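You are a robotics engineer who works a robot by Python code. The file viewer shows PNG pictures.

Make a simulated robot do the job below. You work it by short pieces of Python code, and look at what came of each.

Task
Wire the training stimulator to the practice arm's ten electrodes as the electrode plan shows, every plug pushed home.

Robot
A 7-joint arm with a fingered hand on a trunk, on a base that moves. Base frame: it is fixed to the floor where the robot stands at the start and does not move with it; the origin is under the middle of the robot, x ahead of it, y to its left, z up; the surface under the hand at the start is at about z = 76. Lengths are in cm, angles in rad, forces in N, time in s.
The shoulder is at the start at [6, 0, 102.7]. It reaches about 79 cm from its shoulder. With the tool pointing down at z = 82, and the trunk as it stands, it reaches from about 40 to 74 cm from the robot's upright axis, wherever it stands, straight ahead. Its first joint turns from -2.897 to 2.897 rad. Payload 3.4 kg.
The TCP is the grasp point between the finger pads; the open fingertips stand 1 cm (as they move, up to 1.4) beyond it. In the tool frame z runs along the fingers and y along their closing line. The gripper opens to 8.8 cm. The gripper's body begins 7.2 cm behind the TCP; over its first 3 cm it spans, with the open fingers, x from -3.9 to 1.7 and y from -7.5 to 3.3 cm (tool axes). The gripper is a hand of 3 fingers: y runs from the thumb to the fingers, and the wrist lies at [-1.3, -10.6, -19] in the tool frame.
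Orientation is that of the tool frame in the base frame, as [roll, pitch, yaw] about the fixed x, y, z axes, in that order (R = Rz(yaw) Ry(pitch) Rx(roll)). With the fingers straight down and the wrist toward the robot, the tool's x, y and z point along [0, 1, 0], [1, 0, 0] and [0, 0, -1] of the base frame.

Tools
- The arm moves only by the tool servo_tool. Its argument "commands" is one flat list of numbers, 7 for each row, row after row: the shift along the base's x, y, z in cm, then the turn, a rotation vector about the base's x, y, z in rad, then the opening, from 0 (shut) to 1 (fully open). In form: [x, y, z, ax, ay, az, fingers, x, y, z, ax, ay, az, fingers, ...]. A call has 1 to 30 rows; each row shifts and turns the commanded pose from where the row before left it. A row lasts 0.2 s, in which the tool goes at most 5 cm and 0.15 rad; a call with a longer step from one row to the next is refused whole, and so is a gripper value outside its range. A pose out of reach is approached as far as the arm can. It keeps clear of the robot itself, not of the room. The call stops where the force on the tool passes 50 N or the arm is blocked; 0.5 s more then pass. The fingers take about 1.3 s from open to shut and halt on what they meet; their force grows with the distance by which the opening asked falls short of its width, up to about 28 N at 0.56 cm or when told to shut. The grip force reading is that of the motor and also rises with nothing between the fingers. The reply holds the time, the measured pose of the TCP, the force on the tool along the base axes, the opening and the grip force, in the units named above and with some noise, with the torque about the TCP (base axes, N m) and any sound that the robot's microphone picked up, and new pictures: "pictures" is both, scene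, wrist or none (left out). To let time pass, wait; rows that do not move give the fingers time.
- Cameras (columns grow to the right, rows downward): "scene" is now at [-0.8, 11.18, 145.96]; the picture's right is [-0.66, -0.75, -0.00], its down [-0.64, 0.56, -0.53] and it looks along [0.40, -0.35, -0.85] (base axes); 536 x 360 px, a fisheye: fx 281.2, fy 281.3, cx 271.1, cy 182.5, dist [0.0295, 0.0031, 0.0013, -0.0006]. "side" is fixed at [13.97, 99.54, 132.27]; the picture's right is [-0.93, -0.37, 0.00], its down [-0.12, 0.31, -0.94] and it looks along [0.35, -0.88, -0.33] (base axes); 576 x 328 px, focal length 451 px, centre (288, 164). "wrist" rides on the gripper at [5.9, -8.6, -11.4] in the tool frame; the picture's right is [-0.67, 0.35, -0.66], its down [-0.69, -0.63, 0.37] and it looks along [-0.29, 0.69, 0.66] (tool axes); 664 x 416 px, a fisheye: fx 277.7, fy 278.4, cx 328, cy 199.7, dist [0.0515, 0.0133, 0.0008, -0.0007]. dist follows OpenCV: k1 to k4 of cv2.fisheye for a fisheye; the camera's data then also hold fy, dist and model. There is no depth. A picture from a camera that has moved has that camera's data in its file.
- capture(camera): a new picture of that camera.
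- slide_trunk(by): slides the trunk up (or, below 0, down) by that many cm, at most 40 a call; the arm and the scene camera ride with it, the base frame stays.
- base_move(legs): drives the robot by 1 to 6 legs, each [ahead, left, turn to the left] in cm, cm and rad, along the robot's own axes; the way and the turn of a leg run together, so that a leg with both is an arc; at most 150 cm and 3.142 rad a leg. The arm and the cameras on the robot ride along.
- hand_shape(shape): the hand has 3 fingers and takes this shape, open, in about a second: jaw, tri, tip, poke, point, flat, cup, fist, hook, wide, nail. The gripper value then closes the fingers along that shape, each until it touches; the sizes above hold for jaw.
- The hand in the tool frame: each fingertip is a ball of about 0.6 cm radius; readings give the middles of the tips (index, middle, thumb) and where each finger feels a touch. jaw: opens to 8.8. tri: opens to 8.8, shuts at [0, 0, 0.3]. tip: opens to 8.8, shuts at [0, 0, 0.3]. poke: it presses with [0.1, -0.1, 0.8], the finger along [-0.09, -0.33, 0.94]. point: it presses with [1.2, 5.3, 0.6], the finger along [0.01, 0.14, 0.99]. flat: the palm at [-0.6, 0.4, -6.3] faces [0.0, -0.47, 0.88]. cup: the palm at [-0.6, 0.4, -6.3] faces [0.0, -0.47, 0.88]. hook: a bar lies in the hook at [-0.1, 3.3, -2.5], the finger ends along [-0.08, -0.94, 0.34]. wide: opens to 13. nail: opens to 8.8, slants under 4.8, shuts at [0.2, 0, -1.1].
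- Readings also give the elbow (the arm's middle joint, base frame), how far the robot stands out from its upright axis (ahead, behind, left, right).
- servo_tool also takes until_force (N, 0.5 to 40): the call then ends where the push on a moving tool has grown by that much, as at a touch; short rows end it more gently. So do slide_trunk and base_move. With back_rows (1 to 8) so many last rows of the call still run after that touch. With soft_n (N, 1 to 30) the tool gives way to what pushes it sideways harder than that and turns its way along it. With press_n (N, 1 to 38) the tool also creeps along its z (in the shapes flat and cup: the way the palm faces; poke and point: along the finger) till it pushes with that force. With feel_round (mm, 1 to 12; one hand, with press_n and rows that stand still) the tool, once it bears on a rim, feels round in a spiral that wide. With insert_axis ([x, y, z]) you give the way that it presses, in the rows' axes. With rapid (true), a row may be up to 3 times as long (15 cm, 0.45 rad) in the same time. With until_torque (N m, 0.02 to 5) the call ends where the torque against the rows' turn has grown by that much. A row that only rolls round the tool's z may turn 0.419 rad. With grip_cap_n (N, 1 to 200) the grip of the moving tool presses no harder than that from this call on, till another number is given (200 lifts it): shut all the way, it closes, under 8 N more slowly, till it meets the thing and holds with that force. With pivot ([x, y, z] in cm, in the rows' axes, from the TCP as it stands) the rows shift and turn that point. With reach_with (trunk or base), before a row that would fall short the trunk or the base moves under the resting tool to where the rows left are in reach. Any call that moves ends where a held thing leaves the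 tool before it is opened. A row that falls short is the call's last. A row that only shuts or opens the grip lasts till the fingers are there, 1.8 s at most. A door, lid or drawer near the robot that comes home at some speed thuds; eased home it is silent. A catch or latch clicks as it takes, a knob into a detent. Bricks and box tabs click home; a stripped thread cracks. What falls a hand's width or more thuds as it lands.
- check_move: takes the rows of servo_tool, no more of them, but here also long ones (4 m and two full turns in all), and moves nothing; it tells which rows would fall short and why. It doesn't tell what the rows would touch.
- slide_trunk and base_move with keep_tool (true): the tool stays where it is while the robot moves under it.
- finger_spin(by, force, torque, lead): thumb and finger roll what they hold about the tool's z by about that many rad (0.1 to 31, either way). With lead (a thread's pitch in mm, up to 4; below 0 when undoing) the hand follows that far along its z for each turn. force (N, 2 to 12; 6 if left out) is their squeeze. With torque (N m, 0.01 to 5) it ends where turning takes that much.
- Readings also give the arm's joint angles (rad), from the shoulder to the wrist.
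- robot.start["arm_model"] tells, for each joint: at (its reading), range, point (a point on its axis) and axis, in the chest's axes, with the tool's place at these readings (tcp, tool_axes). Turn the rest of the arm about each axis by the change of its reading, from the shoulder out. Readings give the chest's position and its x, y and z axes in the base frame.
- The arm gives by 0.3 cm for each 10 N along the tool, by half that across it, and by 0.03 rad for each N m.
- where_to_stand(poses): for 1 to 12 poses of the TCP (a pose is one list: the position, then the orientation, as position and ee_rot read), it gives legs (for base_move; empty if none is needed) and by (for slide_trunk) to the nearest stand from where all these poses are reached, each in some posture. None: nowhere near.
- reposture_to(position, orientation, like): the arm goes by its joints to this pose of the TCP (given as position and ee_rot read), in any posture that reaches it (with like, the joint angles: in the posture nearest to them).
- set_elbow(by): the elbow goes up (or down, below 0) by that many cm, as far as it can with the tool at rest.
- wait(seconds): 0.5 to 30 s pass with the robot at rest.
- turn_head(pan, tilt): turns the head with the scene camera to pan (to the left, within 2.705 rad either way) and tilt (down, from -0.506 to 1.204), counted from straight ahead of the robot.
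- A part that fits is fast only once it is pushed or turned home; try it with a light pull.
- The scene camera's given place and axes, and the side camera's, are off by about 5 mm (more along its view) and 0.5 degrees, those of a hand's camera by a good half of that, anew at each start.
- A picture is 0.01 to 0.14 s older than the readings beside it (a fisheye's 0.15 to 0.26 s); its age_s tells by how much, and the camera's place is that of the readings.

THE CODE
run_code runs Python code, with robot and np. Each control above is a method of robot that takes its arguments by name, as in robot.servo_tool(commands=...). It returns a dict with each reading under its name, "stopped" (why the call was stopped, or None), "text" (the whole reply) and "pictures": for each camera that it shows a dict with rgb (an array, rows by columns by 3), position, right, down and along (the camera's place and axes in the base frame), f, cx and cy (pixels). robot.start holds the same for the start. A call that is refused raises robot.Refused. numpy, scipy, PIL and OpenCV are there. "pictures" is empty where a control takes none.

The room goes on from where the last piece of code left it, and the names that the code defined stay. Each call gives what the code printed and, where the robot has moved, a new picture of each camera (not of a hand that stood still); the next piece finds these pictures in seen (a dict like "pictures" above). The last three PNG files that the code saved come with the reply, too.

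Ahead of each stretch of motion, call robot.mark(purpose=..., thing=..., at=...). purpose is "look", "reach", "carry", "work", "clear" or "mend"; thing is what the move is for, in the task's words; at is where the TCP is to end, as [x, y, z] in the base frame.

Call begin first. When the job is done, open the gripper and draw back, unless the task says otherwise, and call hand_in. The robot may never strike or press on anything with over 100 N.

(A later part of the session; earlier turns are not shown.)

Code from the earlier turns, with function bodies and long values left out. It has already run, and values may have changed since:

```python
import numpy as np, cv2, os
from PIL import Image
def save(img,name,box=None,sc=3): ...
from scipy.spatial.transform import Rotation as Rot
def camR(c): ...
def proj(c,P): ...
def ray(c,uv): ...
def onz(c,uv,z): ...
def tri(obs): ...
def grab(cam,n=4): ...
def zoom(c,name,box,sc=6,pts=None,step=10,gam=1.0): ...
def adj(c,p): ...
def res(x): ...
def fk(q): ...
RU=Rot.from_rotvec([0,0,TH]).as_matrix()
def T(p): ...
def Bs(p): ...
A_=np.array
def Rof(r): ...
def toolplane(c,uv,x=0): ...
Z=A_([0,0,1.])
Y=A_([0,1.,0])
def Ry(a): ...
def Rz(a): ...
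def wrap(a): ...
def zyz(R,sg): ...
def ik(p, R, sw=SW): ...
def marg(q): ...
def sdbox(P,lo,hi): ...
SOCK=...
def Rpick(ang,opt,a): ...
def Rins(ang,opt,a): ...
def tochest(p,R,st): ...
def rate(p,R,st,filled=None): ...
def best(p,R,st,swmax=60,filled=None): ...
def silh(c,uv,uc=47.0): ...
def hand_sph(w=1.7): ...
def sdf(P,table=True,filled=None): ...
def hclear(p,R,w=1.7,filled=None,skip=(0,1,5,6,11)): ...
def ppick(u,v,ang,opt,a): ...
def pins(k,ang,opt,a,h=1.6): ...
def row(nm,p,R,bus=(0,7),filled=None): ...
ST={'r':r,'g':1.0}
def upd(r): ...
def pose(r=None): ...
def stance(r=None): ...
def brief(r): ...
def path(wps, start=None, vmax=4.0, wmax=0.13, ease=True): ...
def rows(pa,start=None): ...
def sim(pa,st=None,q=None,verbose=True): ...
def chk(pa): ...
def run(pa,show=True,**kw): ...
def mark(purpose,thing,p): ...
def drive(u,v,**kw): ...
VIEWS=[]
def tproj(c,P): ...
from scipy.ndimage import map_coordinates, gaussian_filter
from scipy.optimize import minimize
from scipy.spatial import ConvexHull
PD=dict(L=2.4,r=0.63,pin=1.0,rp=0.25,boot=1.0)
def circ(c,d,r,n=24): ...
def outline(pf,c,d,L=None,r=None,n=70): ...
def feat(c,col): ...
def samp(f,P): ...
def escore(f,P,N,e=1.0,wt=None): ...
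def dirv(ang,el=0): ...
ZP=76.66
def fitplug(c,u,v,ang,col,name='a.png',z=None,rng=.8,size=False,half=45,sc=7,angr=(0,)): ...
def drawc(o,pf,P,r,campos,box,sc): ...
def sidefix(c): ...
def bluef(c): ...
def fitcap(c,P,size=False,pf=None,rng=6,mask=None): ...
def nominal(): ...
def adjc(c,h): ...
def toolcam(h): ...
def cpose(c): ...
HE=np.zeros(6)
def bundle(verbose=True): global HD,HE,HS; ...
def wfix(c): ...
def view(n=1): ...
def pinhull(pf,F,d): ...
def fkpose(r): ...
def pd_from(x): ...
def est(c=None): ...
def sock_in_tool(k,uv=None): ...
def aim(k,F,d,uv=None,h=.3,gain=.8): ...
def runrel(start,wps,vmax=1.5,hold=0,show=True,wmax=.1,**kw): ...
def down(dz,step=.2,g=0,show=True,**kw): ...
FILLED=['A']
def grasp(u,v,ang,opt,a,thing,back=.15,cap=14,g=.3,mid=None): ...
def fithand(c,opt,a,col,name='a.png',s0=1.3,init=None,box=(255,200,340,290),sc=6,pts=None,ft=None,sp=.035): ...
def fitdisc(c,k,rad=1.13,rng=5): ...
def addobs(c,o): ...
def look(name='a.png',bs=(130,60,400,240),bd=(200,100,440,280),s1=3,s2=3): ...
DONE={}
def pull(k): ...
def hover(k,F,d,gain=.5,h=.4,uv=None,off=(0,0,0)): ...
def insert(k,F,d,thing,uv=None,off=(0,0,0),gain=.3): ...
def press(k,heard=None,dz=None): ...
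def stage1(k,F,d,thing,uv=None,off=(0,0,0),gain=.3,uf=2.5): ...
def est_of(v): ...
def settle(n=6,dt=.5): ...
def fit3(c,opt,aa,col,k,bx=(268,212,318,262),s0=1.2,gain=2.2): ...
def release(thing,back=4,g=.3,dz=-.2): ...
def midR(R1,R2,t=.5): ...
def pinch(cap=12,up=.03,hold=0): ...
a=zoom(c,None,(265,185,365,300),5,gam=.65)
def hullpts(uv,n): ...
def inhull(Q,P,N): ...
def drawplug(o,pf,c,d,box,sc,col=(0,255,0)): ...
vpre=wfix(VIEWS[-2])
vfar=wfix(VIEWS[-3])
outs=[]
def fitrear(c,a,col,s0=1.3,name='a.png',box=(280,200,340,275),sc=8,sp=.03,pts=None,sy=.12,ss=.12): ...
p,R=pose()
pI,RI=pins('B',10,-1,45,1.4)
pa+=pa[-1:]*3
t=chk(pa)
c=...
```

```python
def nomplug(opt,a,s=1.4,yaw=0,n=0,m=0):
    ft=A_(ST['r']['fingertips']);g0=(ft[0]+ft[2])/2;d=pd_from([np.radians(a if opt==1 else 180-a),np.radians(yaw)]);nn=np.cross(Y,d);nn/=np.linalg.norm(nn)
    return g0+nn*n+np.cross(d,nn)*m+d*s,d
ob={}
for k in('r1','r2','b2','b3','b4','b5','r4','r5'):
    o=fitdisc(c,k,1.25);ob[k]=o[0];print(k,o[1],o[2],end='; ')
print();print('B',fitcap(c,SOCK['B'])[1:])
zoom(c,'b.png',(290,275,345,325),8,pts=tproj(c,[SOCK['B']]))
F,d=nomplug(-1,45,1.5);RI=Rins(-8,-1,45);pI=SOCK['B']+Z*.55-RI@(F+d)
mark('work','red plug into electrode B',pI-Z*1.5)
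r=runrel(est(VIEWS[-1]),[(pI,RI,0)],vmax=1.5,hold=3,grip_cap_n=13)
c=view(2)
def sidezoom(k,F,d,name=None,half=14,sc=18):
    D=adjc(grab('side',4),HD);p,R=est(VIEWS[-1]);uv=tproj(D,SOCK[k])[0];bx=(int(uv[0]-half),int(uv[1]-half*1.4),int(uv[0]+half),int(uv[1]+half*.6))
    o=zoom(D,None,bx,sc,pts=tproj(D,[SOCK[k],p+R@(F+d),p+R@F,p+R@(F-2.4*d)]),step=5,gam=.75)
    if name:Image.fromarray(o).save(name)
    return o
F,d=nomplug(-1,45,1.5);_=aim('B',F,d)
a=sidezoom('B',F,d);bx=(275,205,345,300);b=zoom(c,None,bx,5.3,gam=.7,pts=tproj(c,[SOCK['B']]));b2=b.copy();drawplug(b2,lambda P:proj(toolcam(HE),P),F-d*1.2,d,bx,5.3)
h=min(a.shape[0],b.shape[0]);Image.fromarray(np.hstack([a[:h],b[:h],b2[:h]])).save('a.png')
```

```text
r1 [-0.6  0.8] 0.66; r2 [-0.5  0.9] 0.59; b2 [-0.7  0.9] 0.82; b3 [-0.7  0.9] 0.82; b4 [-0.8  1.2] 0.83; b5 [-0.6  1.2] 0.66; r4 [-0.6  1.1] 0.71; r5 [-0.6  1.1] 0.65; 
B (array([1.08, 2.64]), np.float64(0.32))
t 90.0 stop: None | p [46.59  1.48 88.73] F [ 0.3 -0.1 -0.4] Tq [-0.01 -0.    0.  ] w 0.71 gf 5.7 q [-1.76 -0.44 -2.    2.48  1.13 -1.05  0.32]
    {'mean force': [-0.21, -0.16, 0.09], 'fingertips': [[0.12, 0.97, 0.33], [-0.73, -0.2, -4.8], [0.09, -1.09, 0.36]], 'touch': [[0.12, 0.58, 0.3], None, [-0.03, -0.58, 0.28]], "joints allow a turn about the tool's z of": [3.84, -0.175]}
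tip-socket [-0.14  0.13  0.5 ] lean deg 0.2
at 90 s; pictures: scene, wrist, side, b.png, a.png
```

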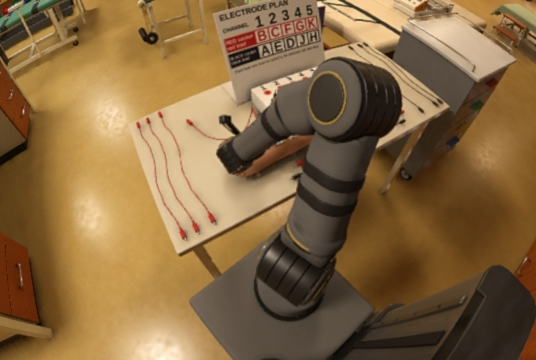

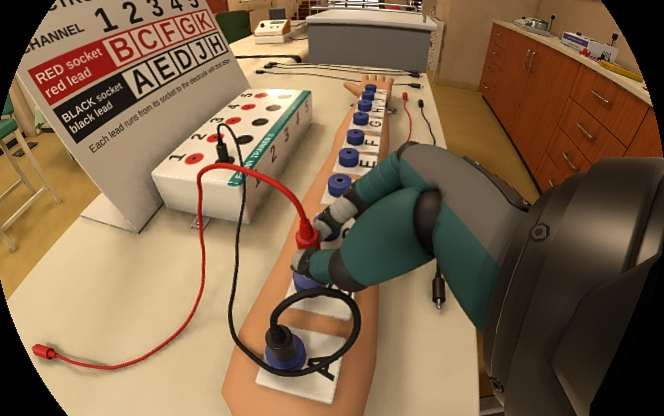

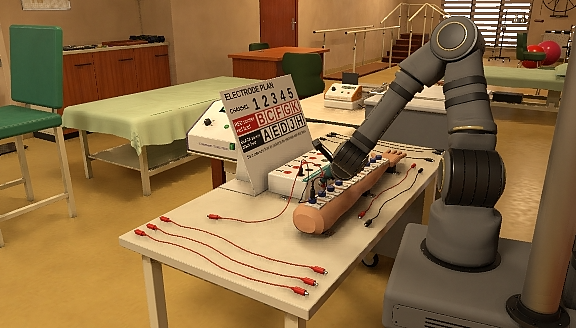

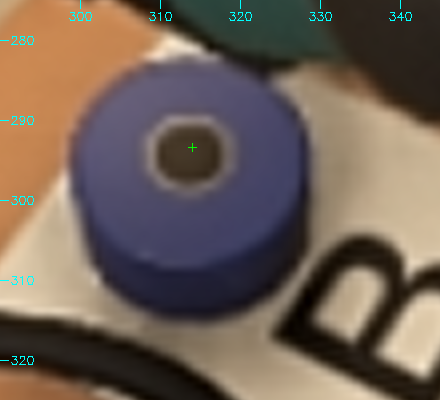

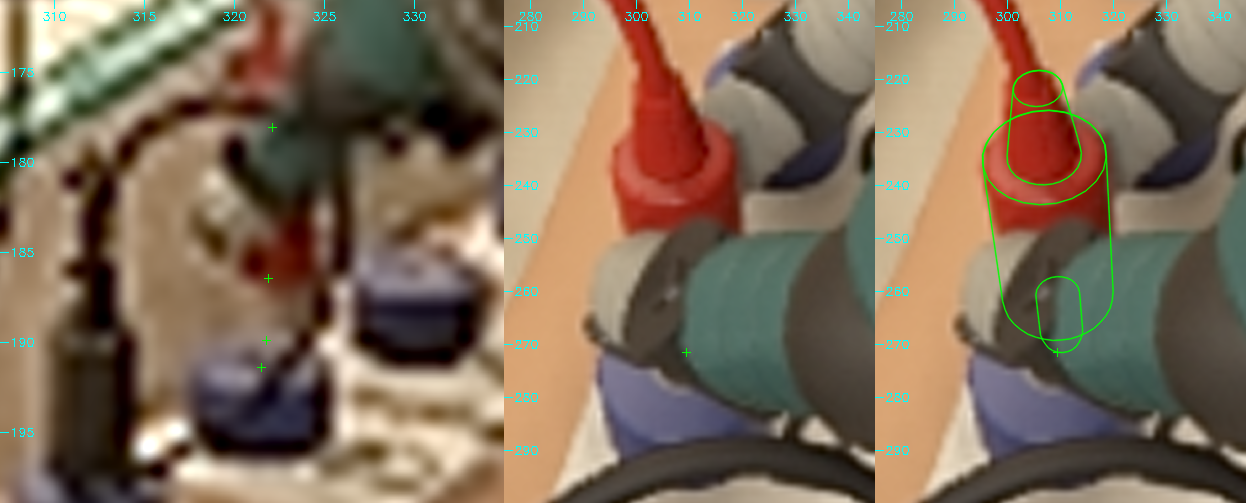

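```python
dep=stage1('B',F,d,'red plug into electrode B',gain=0,off=(.04,0,0),uf=2.5)
r=upd(robot.wait(seconds=.5));brief(r)
c=view(2);F,d=nomplug(-1,45,1.5);_=aim('B',F,d)
def rearcheck(k,F,d):
    a=sidezoom(k,F,d);bx=(275,205,345,300);b=zoom(c,None,bx,5.3,gam=.7,pts=tproj(c,[SOCK[k]]));b2=b.copy();drawplug(b2,lambda P:proj(toolcam(HE),P),F-d*1.2,d,bx,5.3)
    h=min(a.shape[0],b.shape[0]);Image.fromarray(np.hstack([a[:h],b[:h],b2[:h]])).save('a.png')
rearcheck('B',F,d)
```

```text
tip-socket [-0.14  0.13  0.5 ] lean deg 0.2
stage1 depth 0.38 F [-0.3 -0.4 -0.1] None stopped xy err [ 0.01 -0.02] tip shift [[-0.04, -0.07, 0.12], [-0.05, -0.04, -0.18]]
t 92.3 stop: None | p [46.86  1.36 87.89] F [ 1.3 -0.1 -0.2] Tq [-0.03  0.    0.02] w 0.69 gf 5.6 q [-1.78 -0.49 -2.04  2.48  1.09 -1.08  0.34]
    {'mean force': [0.19, -0.32, -0.46], 'fingertips': [[0.08, 0.9, 0.45], [-0.73, -0.2, -4.8], [0.05, -1.06, 0.32]], 'touch': [[0.13, 0.52, 0.32], None, [0.02, -0.64, 0.28]]}
tip-socket [ 0.08  0.04 -0.33] lean deg 0.3
at 92 s; pictures: scene, wrist, side, a.png
```

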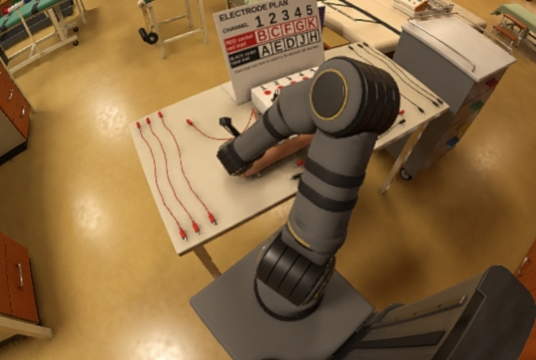

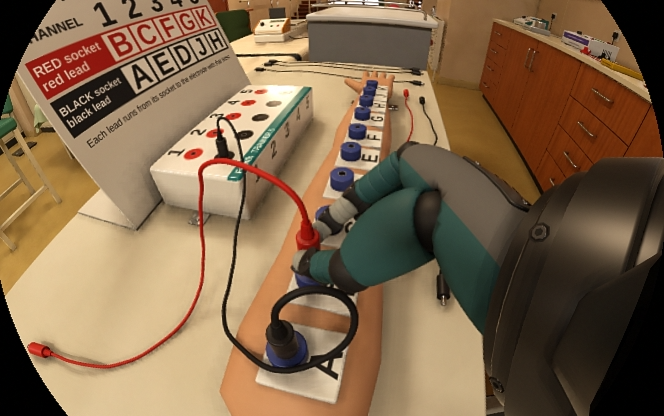

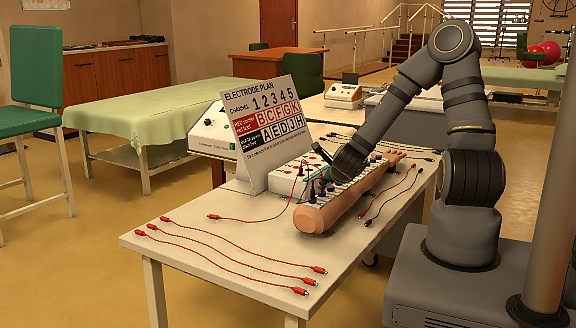

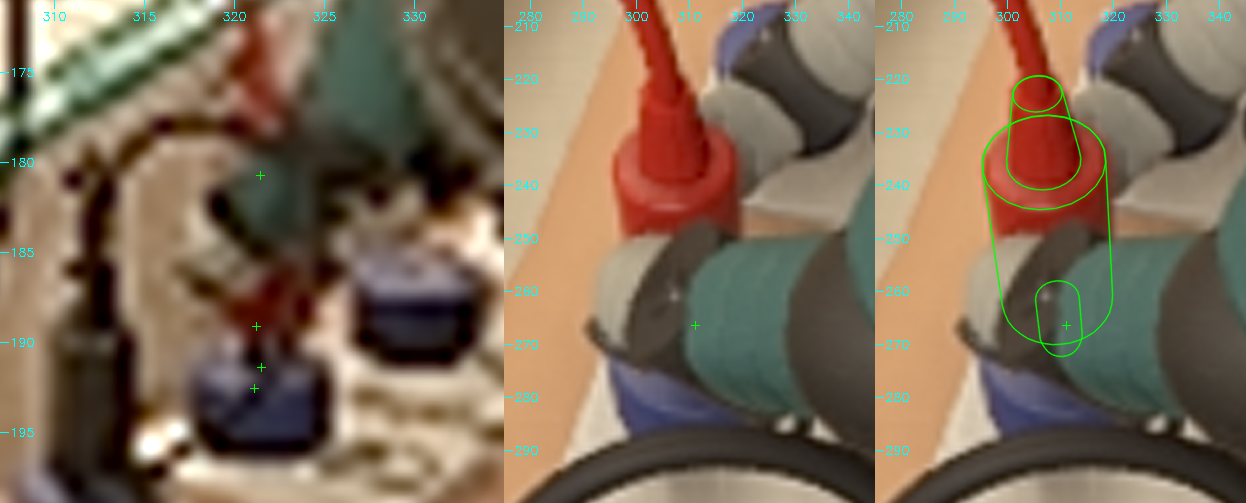

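```python
def pull(k,extra=.2):
    fz=max(ST['r']['wrist_force'][2],0);z0=ST['z0'];up=fz/19+extra;n=max(2,int(np.ceil(up/.2)))
    r=upd(robot.servo_tool(commands=[0,0,up/n,0,0,0,0]*n+[0,0,0,0,0,0,0]*2));f=r['wrist_force'][2];fm=r['mean force'][2]
    if min(f,fm)>-1.8 and not r.get('heard'):
        r=upd(robot.servo_tool(commands=[0,0,.15+max(f,0)/19,0,0,0,0]+[0,0,0,0,0,0,0]*2));f=r['wrist_force'][2];fm=r['mean force'][2]
    dep=z0-est()[0][2];print('pull depth %.2f'%dep,'F',T(r['wrist_force']).round(1),'mean',r.get('mean force'),r.get('heard'))
    ok=min(f,fm)<-1.8 and not r.get('heard')
    if ok: DONE[k]=True;FILLED.append(k) if k not in FILLED else None
    print('HOLDS' if ok else 'CHECK');return ok
ok=press('B')
c=view(2);F,d=nomplug(-1,45,1.5);rearcheck('B',F,d);print(ST['r']['grasp_force'])
```

```text
stage2 depth 1.03 F [-1.   0.2  7.8] heard None 
13.0
at 94 s; pictures: scene, wrist, side, a.png
```

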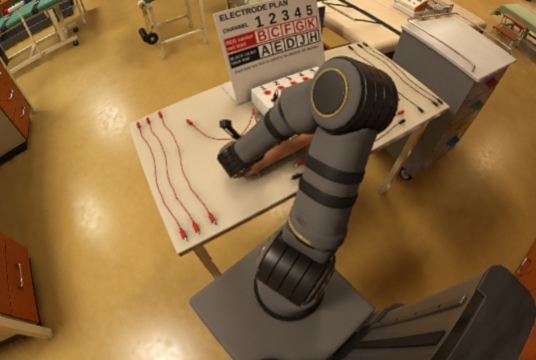

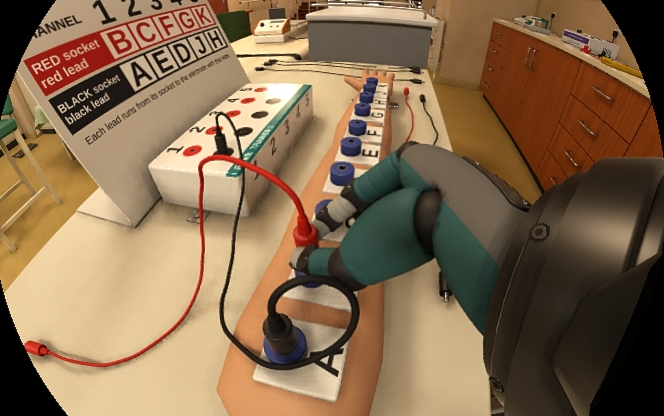

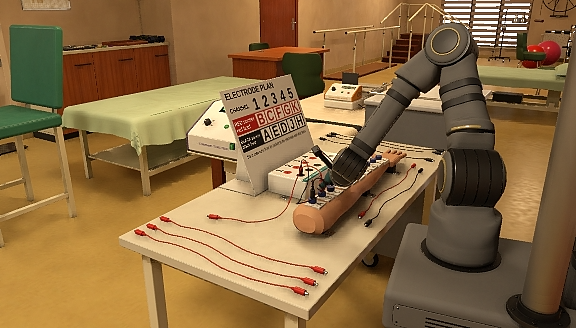

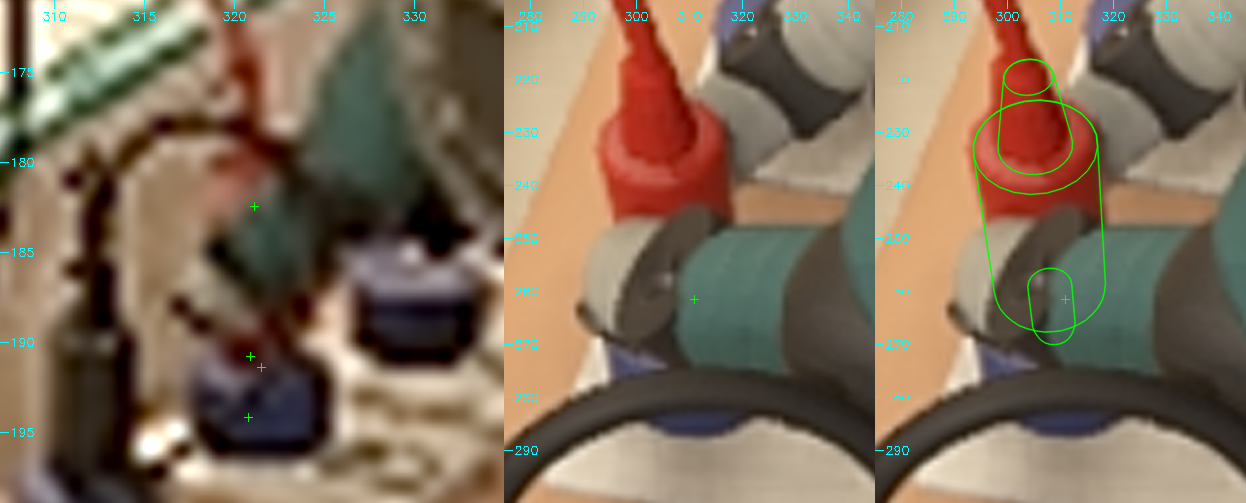

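```python
ST['recentre']=A_([-.15,0,0])
ok=press('B',dz=.45)
c=view(2);F,d=nomplug(-1,45,1.4);rearcheck('B',F,d);print(ST['r']['grasp_force'])
```

```text
stage2 depth 1.34 F [ 0.   0.  12.6] heard snap 
pull depth 0.90 F [ 0.1  0.6 -3.5] mean [0.65, 0.25, -3.35] None
HOLDS
13.2
at 98 s; pictures: scene, wrist, side, a.png
```

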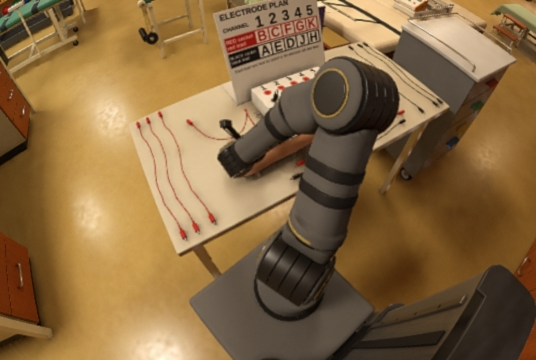

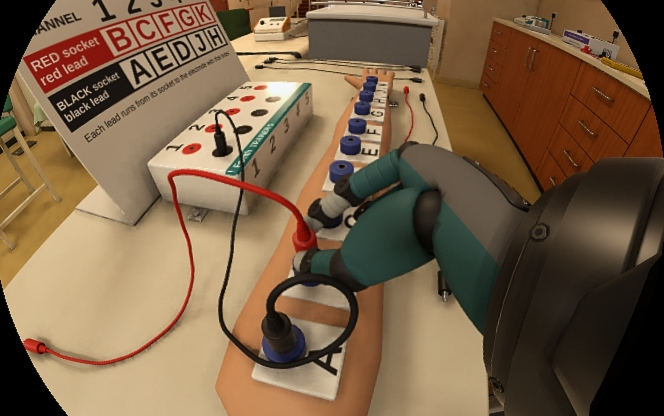

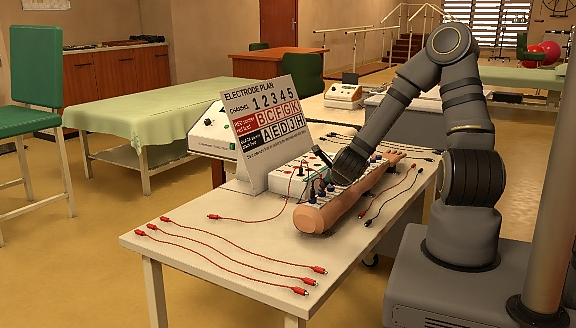

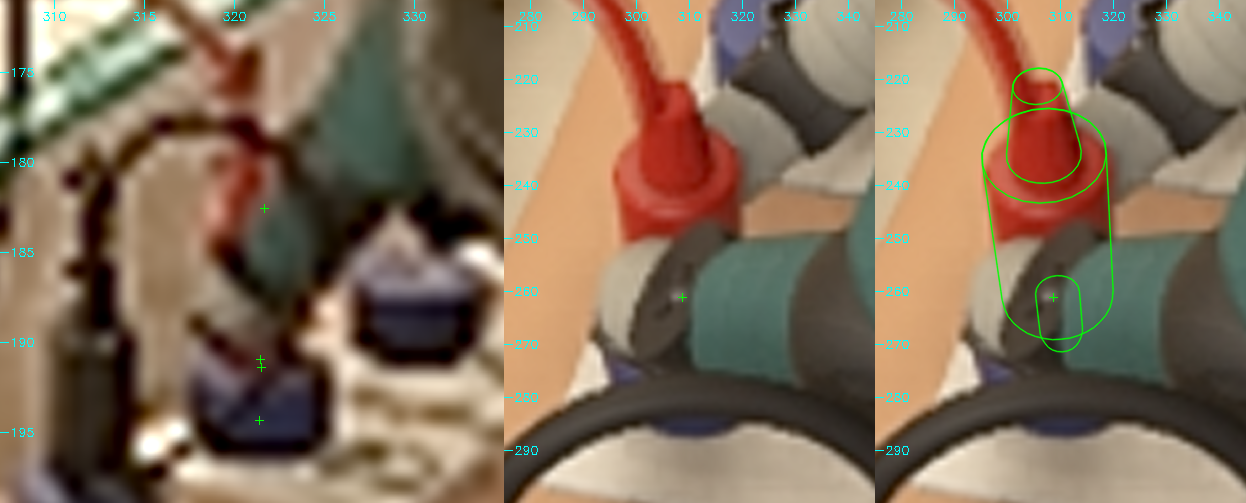

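```python
u,v,an=fitplug(c,*T(onz(c,(35,346),ZP))[:2],35,'r',name=None,angr=(-20,0,20))
D=adjc(grab('side',2),HD);print(T(onz(D,(213.5,216.3),ZP)))
def release(thing,back=4,g=.3):
    p,R=pose();mark('clear',thing,p-R[:,2]*back)
    r=upd(robot.servo_tool(commands=[0,0,0,0,0,0,g]));ST['g']=g;print('released w',r['grip_width'],r.get('heard'),r.get('touch'))
release('red plug in electrode B')
p,R=pose();pP,RP=ppick(u,v,an,1,45);print(hclear(pP,RP))
pa=path([(p-R[:,2]*4+Z*1,R,.3),(A_([48,5,99]),midR(R,RP,.15),.3),(A_([62,14,96]),midR(R,RP,.75),.3),(pP+Z*9,RP,.3),(pP+Z*4.5-dirv(an)*1.5,RP,.3)]);pa+=pa[-1:]*2;q=sim(pa);t=chk(pa)
```

```text
plug [73.92 14.59] ang 16.9 [] score 0.60
[74.065 14.414 76.66 ]
released w 2.78 None None
(np.float64(1.2), 10)
  n=17 margin -0.03 dq 0.43 hand 2.3 (row 0) forearm 7.6 wristR 22 sw 22..50 qend [-2.44 -1.25 -2.22  1.43  0.88 -0.97 -0.24]
  check: would fall short: row 2 (row 2: joint 4 at its end (1 is at the shoulder); short by 2.0 cm and 0.0 rad; another posture of the arm reaches the last pose; with reach_with the robot looks for a place from which the rows are in reach)
at 100 s; pictures: scene, wrist, side
```

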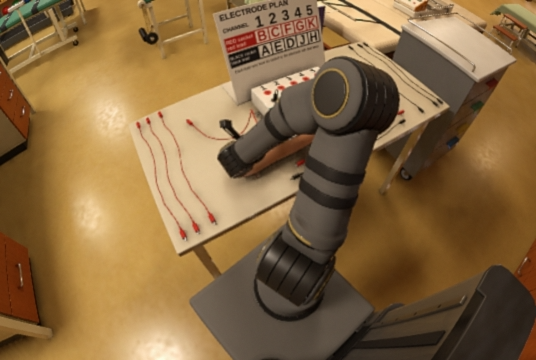

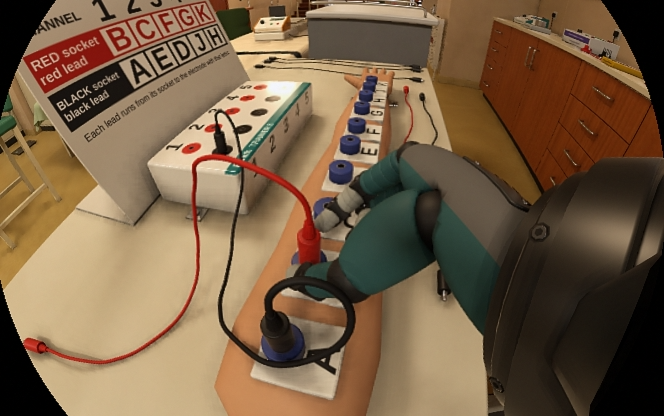

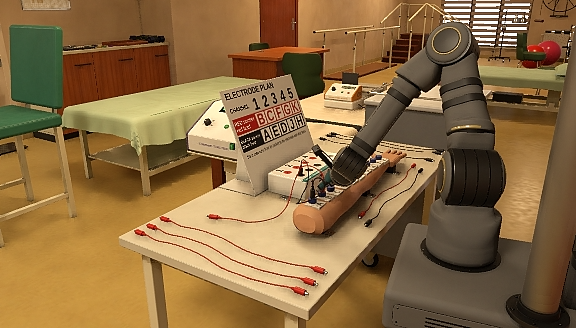

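```python
def iks(p,R,st=None,branch=0,sws=(-40,-30,-20,-10,0,10,20,30)):
    pc,Rc,_=tochest(p,R,st or stance());o=ik(pc,Rc,np.radians(A_(sws,float)));return o[0]
def jsim(qa,qb,st=None,g=.3,n=21):
    st=st or stance();Rb=Rz(np.radians(st[2]))[0];o=A_([st[0],st[1],st[3]]);out=[]
    for t in np.linspace(0,1,n):
        p,R,ps,_=fk(qa*(1-t)+qb*t);P=Rb@p+o;tt=np.linspace(0,1,5)[:,None];fa=(ps[3]*(1-tt)+ps[5]*tt)@Rb.T+o
        out.append([*P,hclear(P,Rb@R,w=.6+4.4*g)[0],(sdf(fa)-np.linspace(6.5,4.5,5)).min()])
    return A_(out)
pa=path([(p+A_([.3,0,4]),R,.3),(p+A_([1.5,0,10]),R,.3)]);qa=sim(pa);t=chk(pa)
u,v,an=73.95,14.55,16.9;pP,RP=ppick(u,v,an,1,45)
pT=pP+A_([-2,0,16]);Q=iks(pT,RP)
for b in(0,1):
  for j in(1,3,5):
    o=jsim(qa,Q[b,j]);print(b,Q[b,j].round(2),'marg %.2f'%marg(Q[b,j]),'hand %.1f fore %.1f'%(o[:,3].min(),o[:,4].min()),o[::5,:3].round(0).tolist())
```

```text
n=3 margin 0.09 dq 0.28 hand 2.0 (row 0) forearm 15.1 wristR 26 sw 16..22 qend [-1.22 -0.38 -1.39  2.39  1.43 -1.01 -0.04]
  check: every row is in reach
0 [-0.44  0.83 -0.74  1.5  -0.51  0.23  2.28] marg 0.72 hand 7.9 fore 17.6 [[48.0, 1.0, 97.0], [59.0, 5.0, 112.0], [66.0, 15.0, 115.0], [70.0, 19.0, 105.0], [72.0, 14.0, 93.0]]
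0 [-0.11  0.7  -0.27  1.5  -1.23  0.4   2.74] marg 0.26 hand 7.9 fore 17.6 [[48.0, 1.0, 97.0], [60.0, 9.0, 114.0], [65.0, 21.0, 113.0], [69.0, 22.0, 102.0], [72.0, 14.0, 93.0]]
0 [ 0.28  0.7   0.27  1.5  -1.57  0.61  2.82] marg 0.18 hand 7.9 fore 17.6 [[48.0, 1.0, 97.0], [60.0, 13.0, 115.0], [64.0, 25.0, 109.0], [67.0, 24.0, 97.0], [72.0, 14.0, 93.0]]
1 [-0.44  0.83 -0.74  1.5   2.63 -0.23 -0.86] marg 0.23 hand 7.9 fore 17.6 [[48.0, 1.0, 97.0], [52.0, 1.0, 103.0], [59.0, 5.0, 105.0], [66.0, 10.0, 102.0], [72.0, 14.0, 93.0]]
1 [-0.11  0.7  -0.27  1.5   1.91 -0.4  -0.4 ] marg 0.95 hand 7.9 fore 17.6 [[48.0, 1.0, 97.0], [54.0, 2.0, 106.0], [60.0, 6.0, 109.0], [67.0, 11.0, 103.0], [72.0, 14.0, 93.0]]
1 [ 0.28  0.7   0.27  1.5   1.57 -0.61 -0.32] marg 1.07 hand 7.9 fore 17.6 [[48.0, 1.0, 97.0], [54.0, 3.0, 109.0], [61.0, 8.0, 110.0], [67.0, 13.0, 102.0], [72.0, 14.0, 93.0]]
at 100 s; pictures: scene, wrist, side
```

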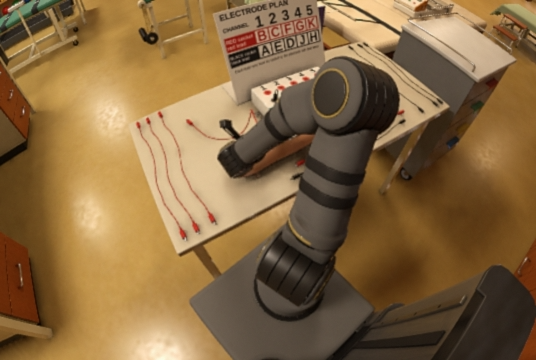

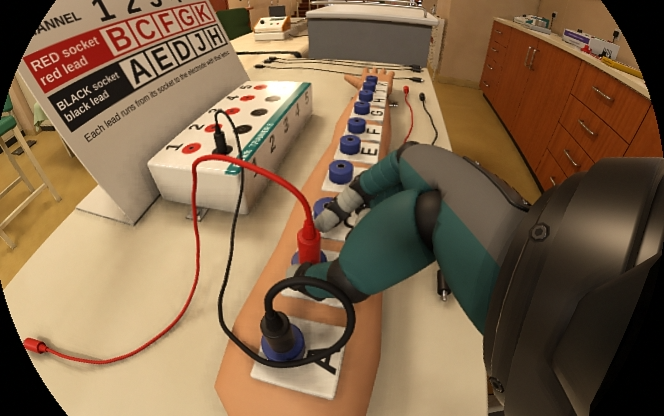

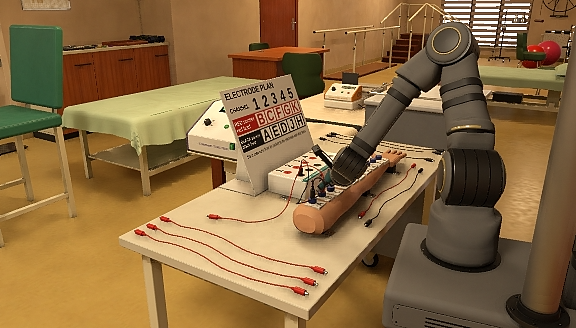

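```python
def repost(p,R,like):
    r=upd(robot.reposture_to(position=Bs(p).tolist(),orientation=Rot.from_matrix(RU@R).as_euler('xyz').tolist(),like=[float(x) for x in like]));brief(r);return r
pI,RI=pins('r1',-100,1,45,1.4)
for b,j in((0,1),(1,3)):
    ST['g']=.3;pa2=path([(pP,RP),(pP+Z*5,RP),(A_([64,5,98]),midR(RP,RI)),(pI+Z*8,RI),(pI,RI)],start=(pT,RP));sim(pa2,q=Q[b,j])
r=run(pa)
mark('reach','far plug of the first red lead',pP)
r=repost(pT,RP,Q[1,3])
pa=path([(pP+Z*4.5-dirv(an)*1.5,RP,.3)]);pa+=pa[-1:]*2;q=sim(pa);r=run(pa);c=view()
uva=fitplug(c,u,v,an,'r',half=50,sc=6,name='b.png');look()
```

```text
n=36 margin 0.30 dq 0.16 hand 1.2 (row 6) forearm 8.2 wristR 43 sw -48..-10 qend [ 0.26  1.1  -0.39  1.08 -0.87  0.38  0.49]
  n=36 margin 0.26 dq 0.23 hand 1.2 (row 6) forearm 8.2 wristR 43 sw -20..2 qend [ 0.45  1.06 -0.04  1.08  1.85 -0.51 -2.49]
t 101.0 stop: None | p [48.45  1.23 97.13] F [-0.5 -0.5  0. ] Tq [-0.    0.02 -0.01] w 2.79 gf 0.0 q [-1.52  0.19 -1.83  2.38  1.75 -0.51 -0.07]
    {'fingertips': [[-0.03, 1.93, 0.27], [-0.69, -0.31, -3.97], [0.01, -2.03, 0.15]], "joints allow a turn about the tool's z of": [4.538, -0.524]}
t 103.7 stop: None | p [71.81 14.52 92.91] F [-0.8 -0.   0. ] Tq [-0.03  0.01 -0.02] w 2.79 gf 0.1 q [-0.12  0.7  -0.28  1.5   1.94 -0.39 -0.42]
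    {'fingertips': [[-0.03, 1.93, 0.27], [-0.69, -0.31, -3.97], [0.01, -2.03, 0.15]]}
  n=5 margin 1.03 dq 0.20 hand 5.7 (row 2) forearm 11.4 wristR 47 sw -22..-14 qend [-0.22  1.03 -0.44  1.43  1.56 -0.28  0.19]
t 105.0 stop: None | p [72.25 14.12 81.52] F [ 0.7  0.1 -0.5] Tq [-0.03 -0.02  0.03] w 2.79 gf 0.1 q [-0.24  1.03 -0.48  1.43  1.61 -0.26  0.16]
    {'mean force': [0.7, -0.43, -0.39], 'fingertips': [[-0.03, 1.93, 0.27], [-0.69, -0.31, -3.97], [0.01, -2.03, 0.15]], "joints allow a turn about the tool's z of": [0.0, 0.0]}
plug [73.99 14.68] ang 14.2 [] score 0.20
at 105 s; pictures: scene, wrist, side, b.png, a.png
```

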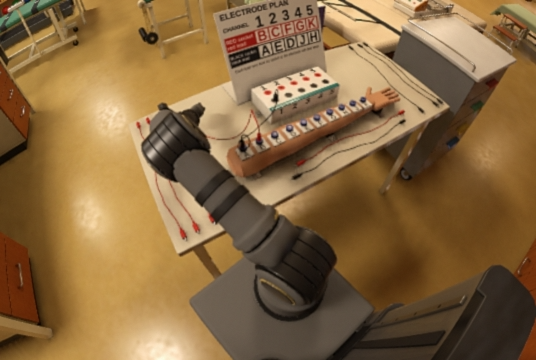

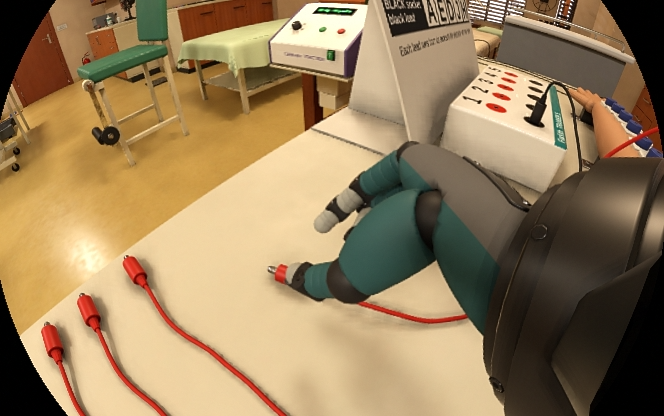

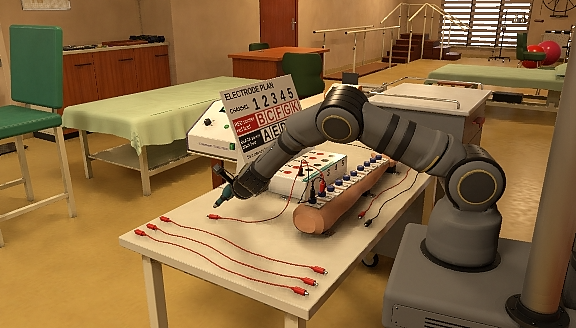

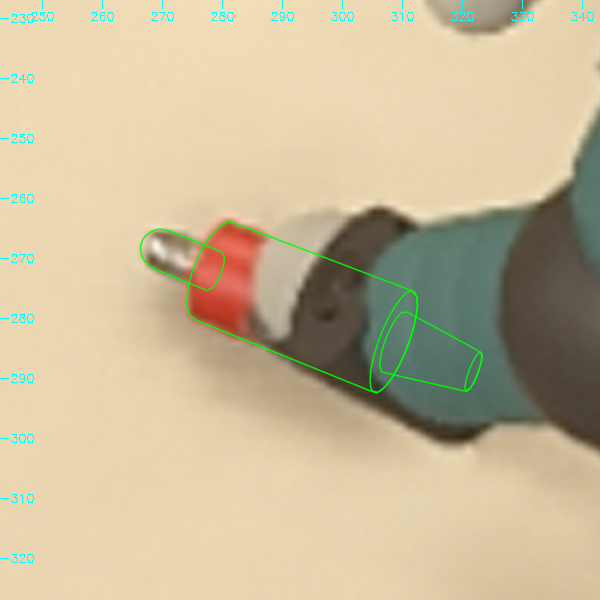

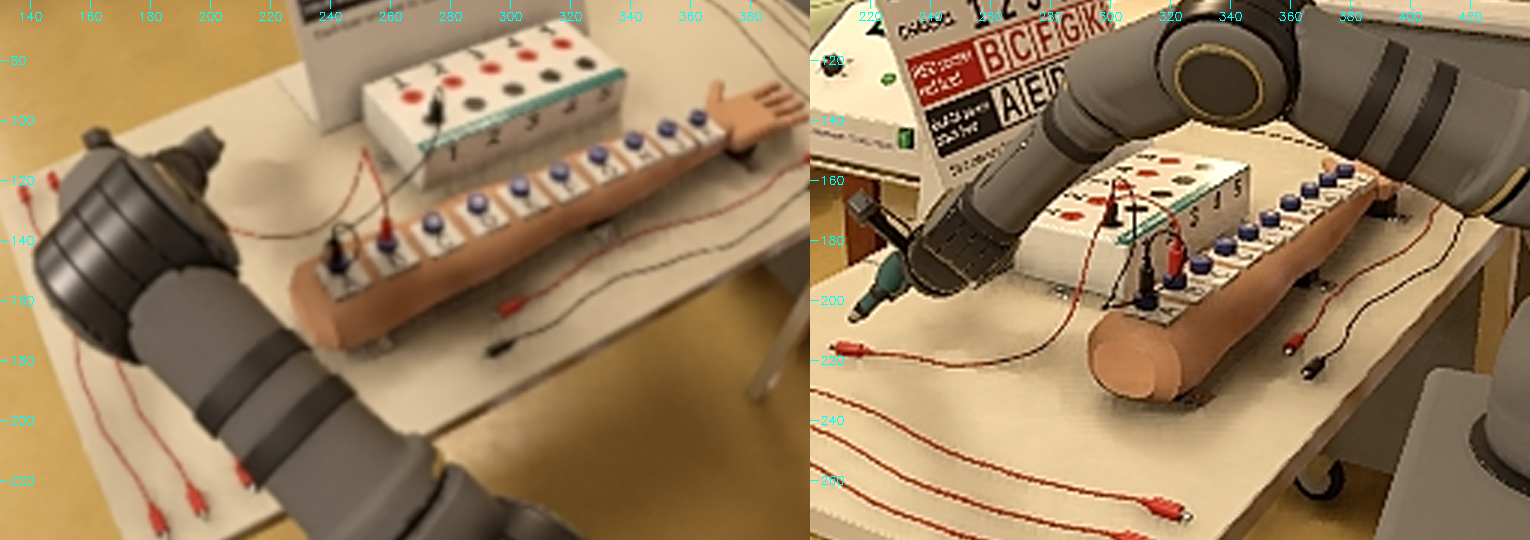

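```python
r=grasp(73.98,14.62,16,1,45,'far plug of the first red lead',back=.1)
c=view();a=zoom(c,None,(255,200,355,300),5,gam=.65)
r=pinch()
c=view();F,d=fithand(c,1,45,'r',s0=1.3,name=None,box=(255,200,355,300),sc=5);Image.fromarray(np.hstack([a,ST['img']])).save('a.png')
```

```text
t 107.8 stop: stopped in row 5: the force on the tool changed by as much as was asked; the commanded pose now lies on the row's line, as far along as the tool got | p [73.68 14.49 76.96] F [ 0.3 -0.4  0.3] Tq [ 0.04  0.02 -0.02] w 2.8 gf 0.0 q [-0.22  1.21 -0.46  1.26  1.67 -0.29  0.16]
    {'fingertips': [[-0.03, 1.93, 0.27], [-0.69, -0.31, -3.97], [0.15, -1.91, 0.18]], 'touch': [None, None, [-0.43, -2.03, 0.89]], "joints allow a turn about the tool's z of": [1.222, 0.0], 'stopped in row 5': "the force on the tool changed by as much as was asked; the commanded pose now lies on the row's line, as far along as the tool got"}
t 109.7 stop: None | p [73.68 14.49 76.95] F [-0.  -0.3 -0.7] Tq [ 0.01 -0.01 -0.01] w 1.15 gf 5.3 q [-0.22  1.21 -0.46  1.26  1.67 -0.29  0.16]
    {'mean force': [0.05, 0.12, 0.79], 'fingertips': [[0.09, 0.93, 0.34], [-0.69, -0.31, -4.5], [0.14, -1.08, 0.21]], 'touch': [[0.18, 0.55, 0.32], None, [0.07, -0.73, 0.35]], "joints allow a turn about the tool's z of": [1.222, 0.0]}
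inhand pitch 46.0 yaw -1.5 s 1.43 n -0.24 m -0.03 tip [ 1.63 -0.14  2.19] score 55
at 110 s; pictures: scene, wrist, side, a.png
```

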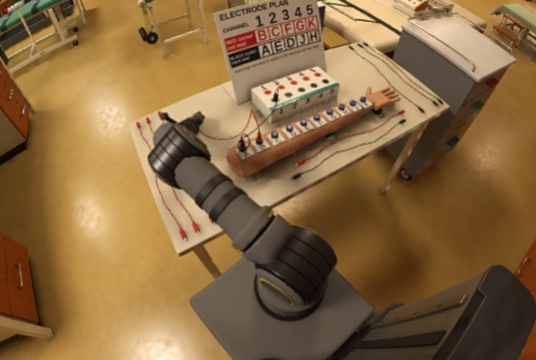

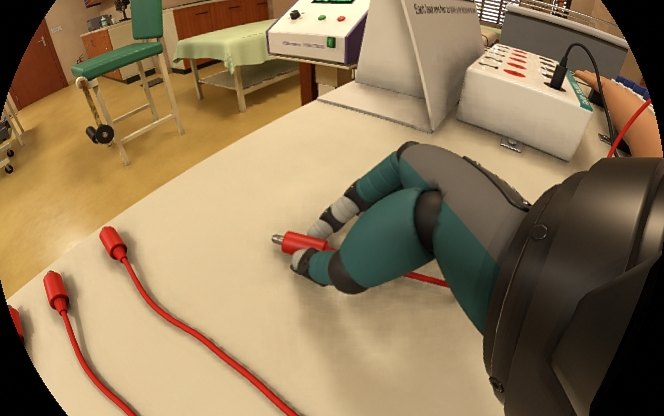

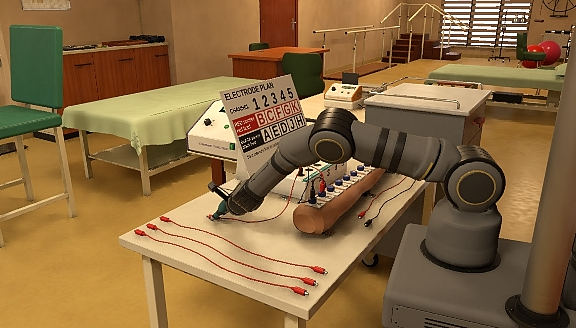

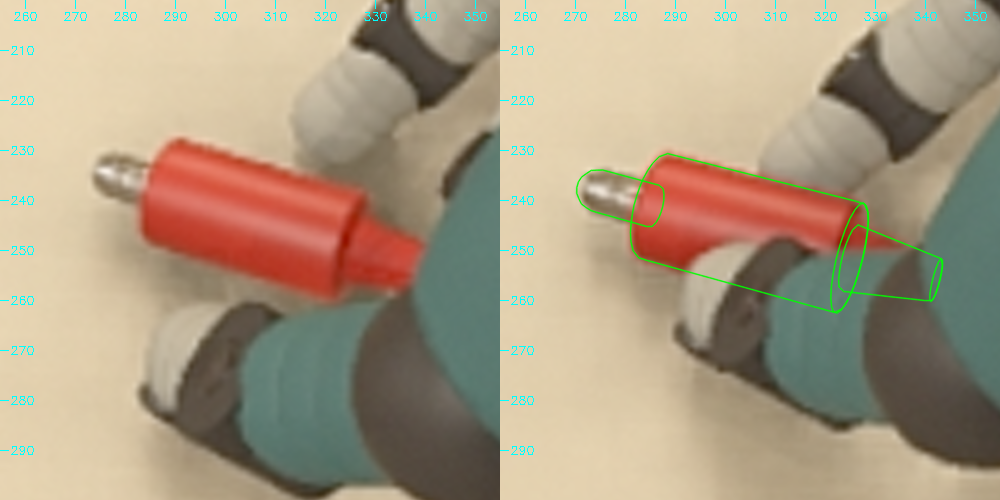

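```python
PD['pin']=.95
def carry(k,wps,RI,F,d,thing,h=1.0,hold=3):
    pI=SOCK[k]+Z*h-RI@(F+d*PD['pin'])
    pa=path(wps+[(pI+Z*7,RI,0),(pI,RI,0)]);pa+=pa[-1:]*hold;q=sim(pa);t=chk(pa);print('  home clear',hclear(pI-Z*(h+1),RI))
    if not t.startswith('every'):return None
    mark('carry',thing,pI-Z*(h+1));return run(pa)
p,R=pose();RI=Rins(-100,1,45)
r=carry('r1',[(p+Z*3,R,0),(A_([70,9,90]),midR(R,RI,.3),0),(A_([66,-3,96]),midR(R,RI,.8),0)],RI,F,d,'red plug to red socket 1')
c=view(2);o=fitdisc(c,'r1',1.25);print(o)
F,d=fithand(c,1,45,'r',s0=1.4,name='b.png',box=(215,195,345,285),pts=[o[0],tproj(c,SOCK['r1'])[0]]);_=aim('r1',F,d,uv=o[0]);look()
```

```text
n=20 margin 0.28 dq 0.32 hand 3.5 (row 0) forearm 9.8 wristR 47 sw -24..6 qend [ 0.51  1.02  0.08  1.08  1.8  -0.57 -2.54]
  check: every row is in reach
  home clear (np.float64(1.8), 0)
t 113.8 stop: None | p [ 67.25 -13.05  86.18] F [-0.5 -0.4  0.3] Tq [0.01 0.02 0.01] w 0.97 gf 6.0 q [ 0.46  1.02 -0.02  1.08  1.89 -0.54 -2.56]
    {'mean force': [0.28, -0.3, -0.54], 'fingertips': [[0.15, 0.94, 0.34], [-0.68, -0.16, -4.91], [0.15, -1.04, 0.37]], 'touch': [[0.17, 0.57, 0.33], None, [0.08, -0.68, 0.29]], "joints allow a turn about the tool's z of": [1.047, -0.175]}
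(array([259.65 , 231.826]), array([1.9, 4.1]), np.float64(0.63))
inhand pitch 44.6 yaw 1.2 s 1.43 n -0.27 m -0.03 tip [ 1.66 -0.    2.22] score 53
sock px pred [257.6 229.3] seen [259.6 231.8] shift [-0.07 -0.11  0.15]
tip-socket [ 0.03 -0.01  0.79] lean deg 1.1
at 114 s; pictures: scene, wrist, side, b.png, a.png
```

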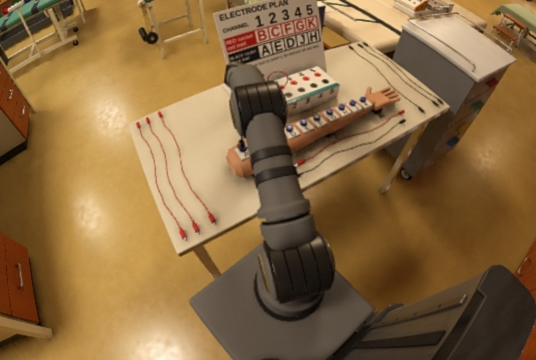

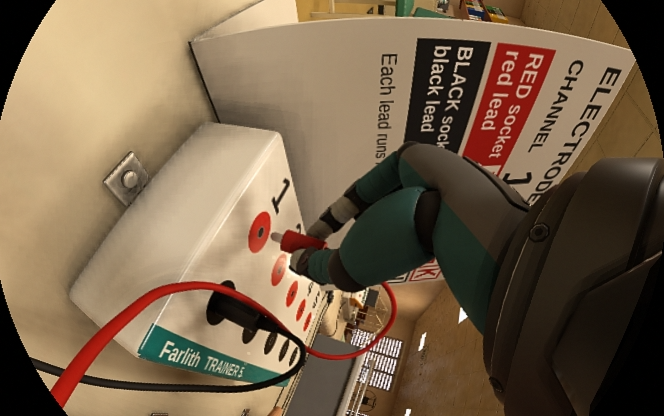

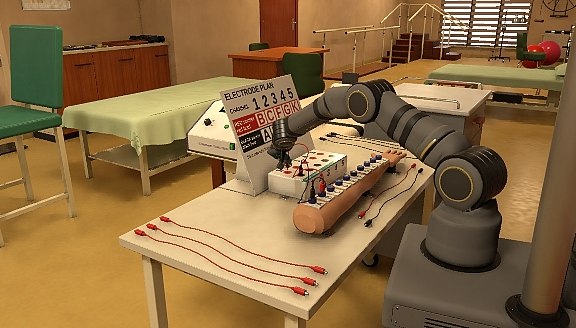

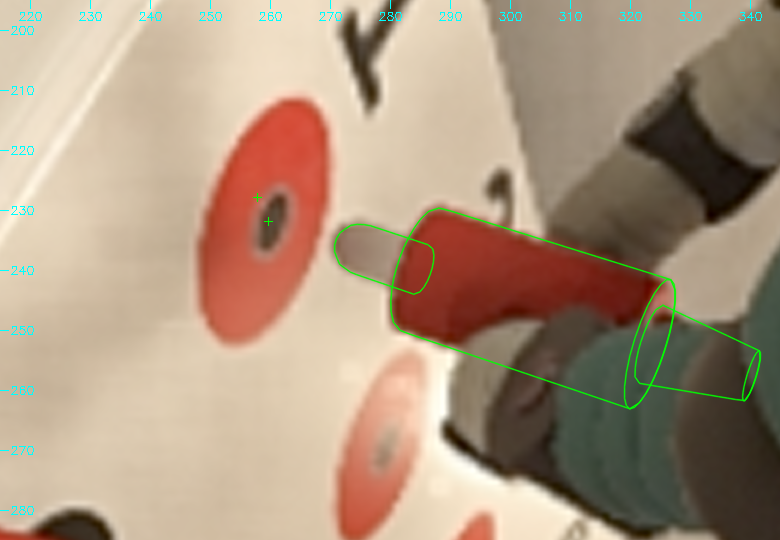

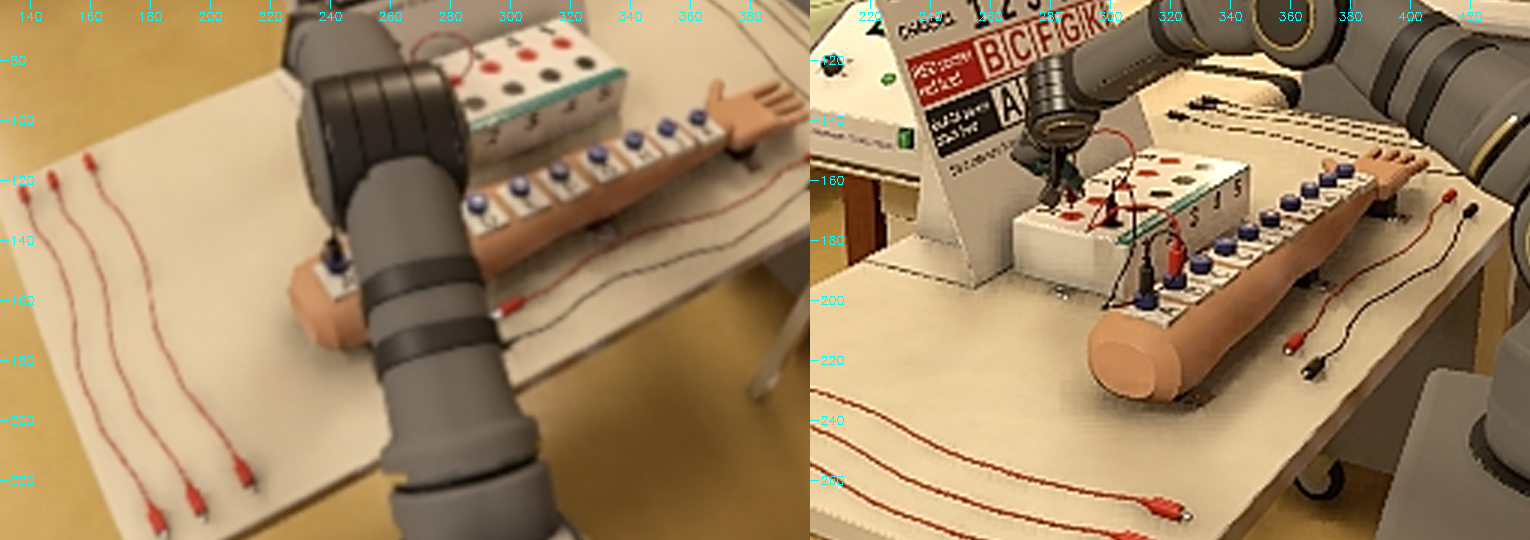

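```python
def press(k,heard=None,dz=None):
    z0=ST['z0'];dep=z0-est()[0][2];dz=dz or max(.3,1.75-dep);n=int(np.ceil(dz/.2));rc=Bs(ST.pop('recentre',np.zeros(3)));cm=[]
    for i in range(n): cm+=list(rc*(1/min(n,3) if i<3 else 0)+A_([0,0,-dz/n]))+[0,0,0,0]
    r=upd(robot.servo_tool(commands=cm,until_force=14));heard=r.get('heard') or heard;dep=z0-est()[0][2]
    print('stage2 depth %.2f'%dep,'F',T(r['wrist_force']).round(1),'heard',heard,'gf',r['grasp_force'],'stopped' if r['stopped'] else '')
    if not heard: return False
    return pull(k)
def insert1(k,F,d,a,col,thing,uv=None,off=(0,0,0),gain=.5):
    global c
    dep=stage1(k,F,d,thing,uv=uv,off=off,gain=gain);ok=False
    c=view(1);F2,d2=fithand(c,1,a,col,s0=1.4,name='a.png',box=(235,195,345,285),pts=tproj(c,[SOCK[k]]));ch=np.degrees(np.arccos(min(1,d@d2)));print('change of lean %.1f'%ch)
    if dep>.2 and ch<7:
        ok=press(k,ST['r'].get('heard'));c=view(1);Image.fromarray(np.hstack([ST['img'],zoom(c,None,(235,195,345,285),6,gam=.65)])).save('a.png')
    return ok
addobs(c,{'r1':o[0]})
ok=insert1('r1',F,d,45,'r','red plug into red socket 1',uv=o[0])
```

```text
sock px pred [257.6 229.3] seen [259.6 231.8] shift [-0.07 -0.11  0.15]
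tip-socket [ 0.03 -0.01  0.79] lean deg 1.1
stage1 depth 0.35 F [ 0.2 -0.3 -0.2] None stopped xy err [0.17 0.1 ] tip shift [[-0.09, 0.0, 0.03], [-0.08, -0.06, -0.16]]
inhand pitch 46.8 yaw -1.2 s 1.42 n -0.26 m -0.01 tip [ 1.5  -0.11  2.19] score 44
change of lean 3.2
stage2 depth 1.18 F [ 0.9  1.8 10.5] heard None gf 12.5
at 118 s; pictures: scene, wrist, side, a.png
```

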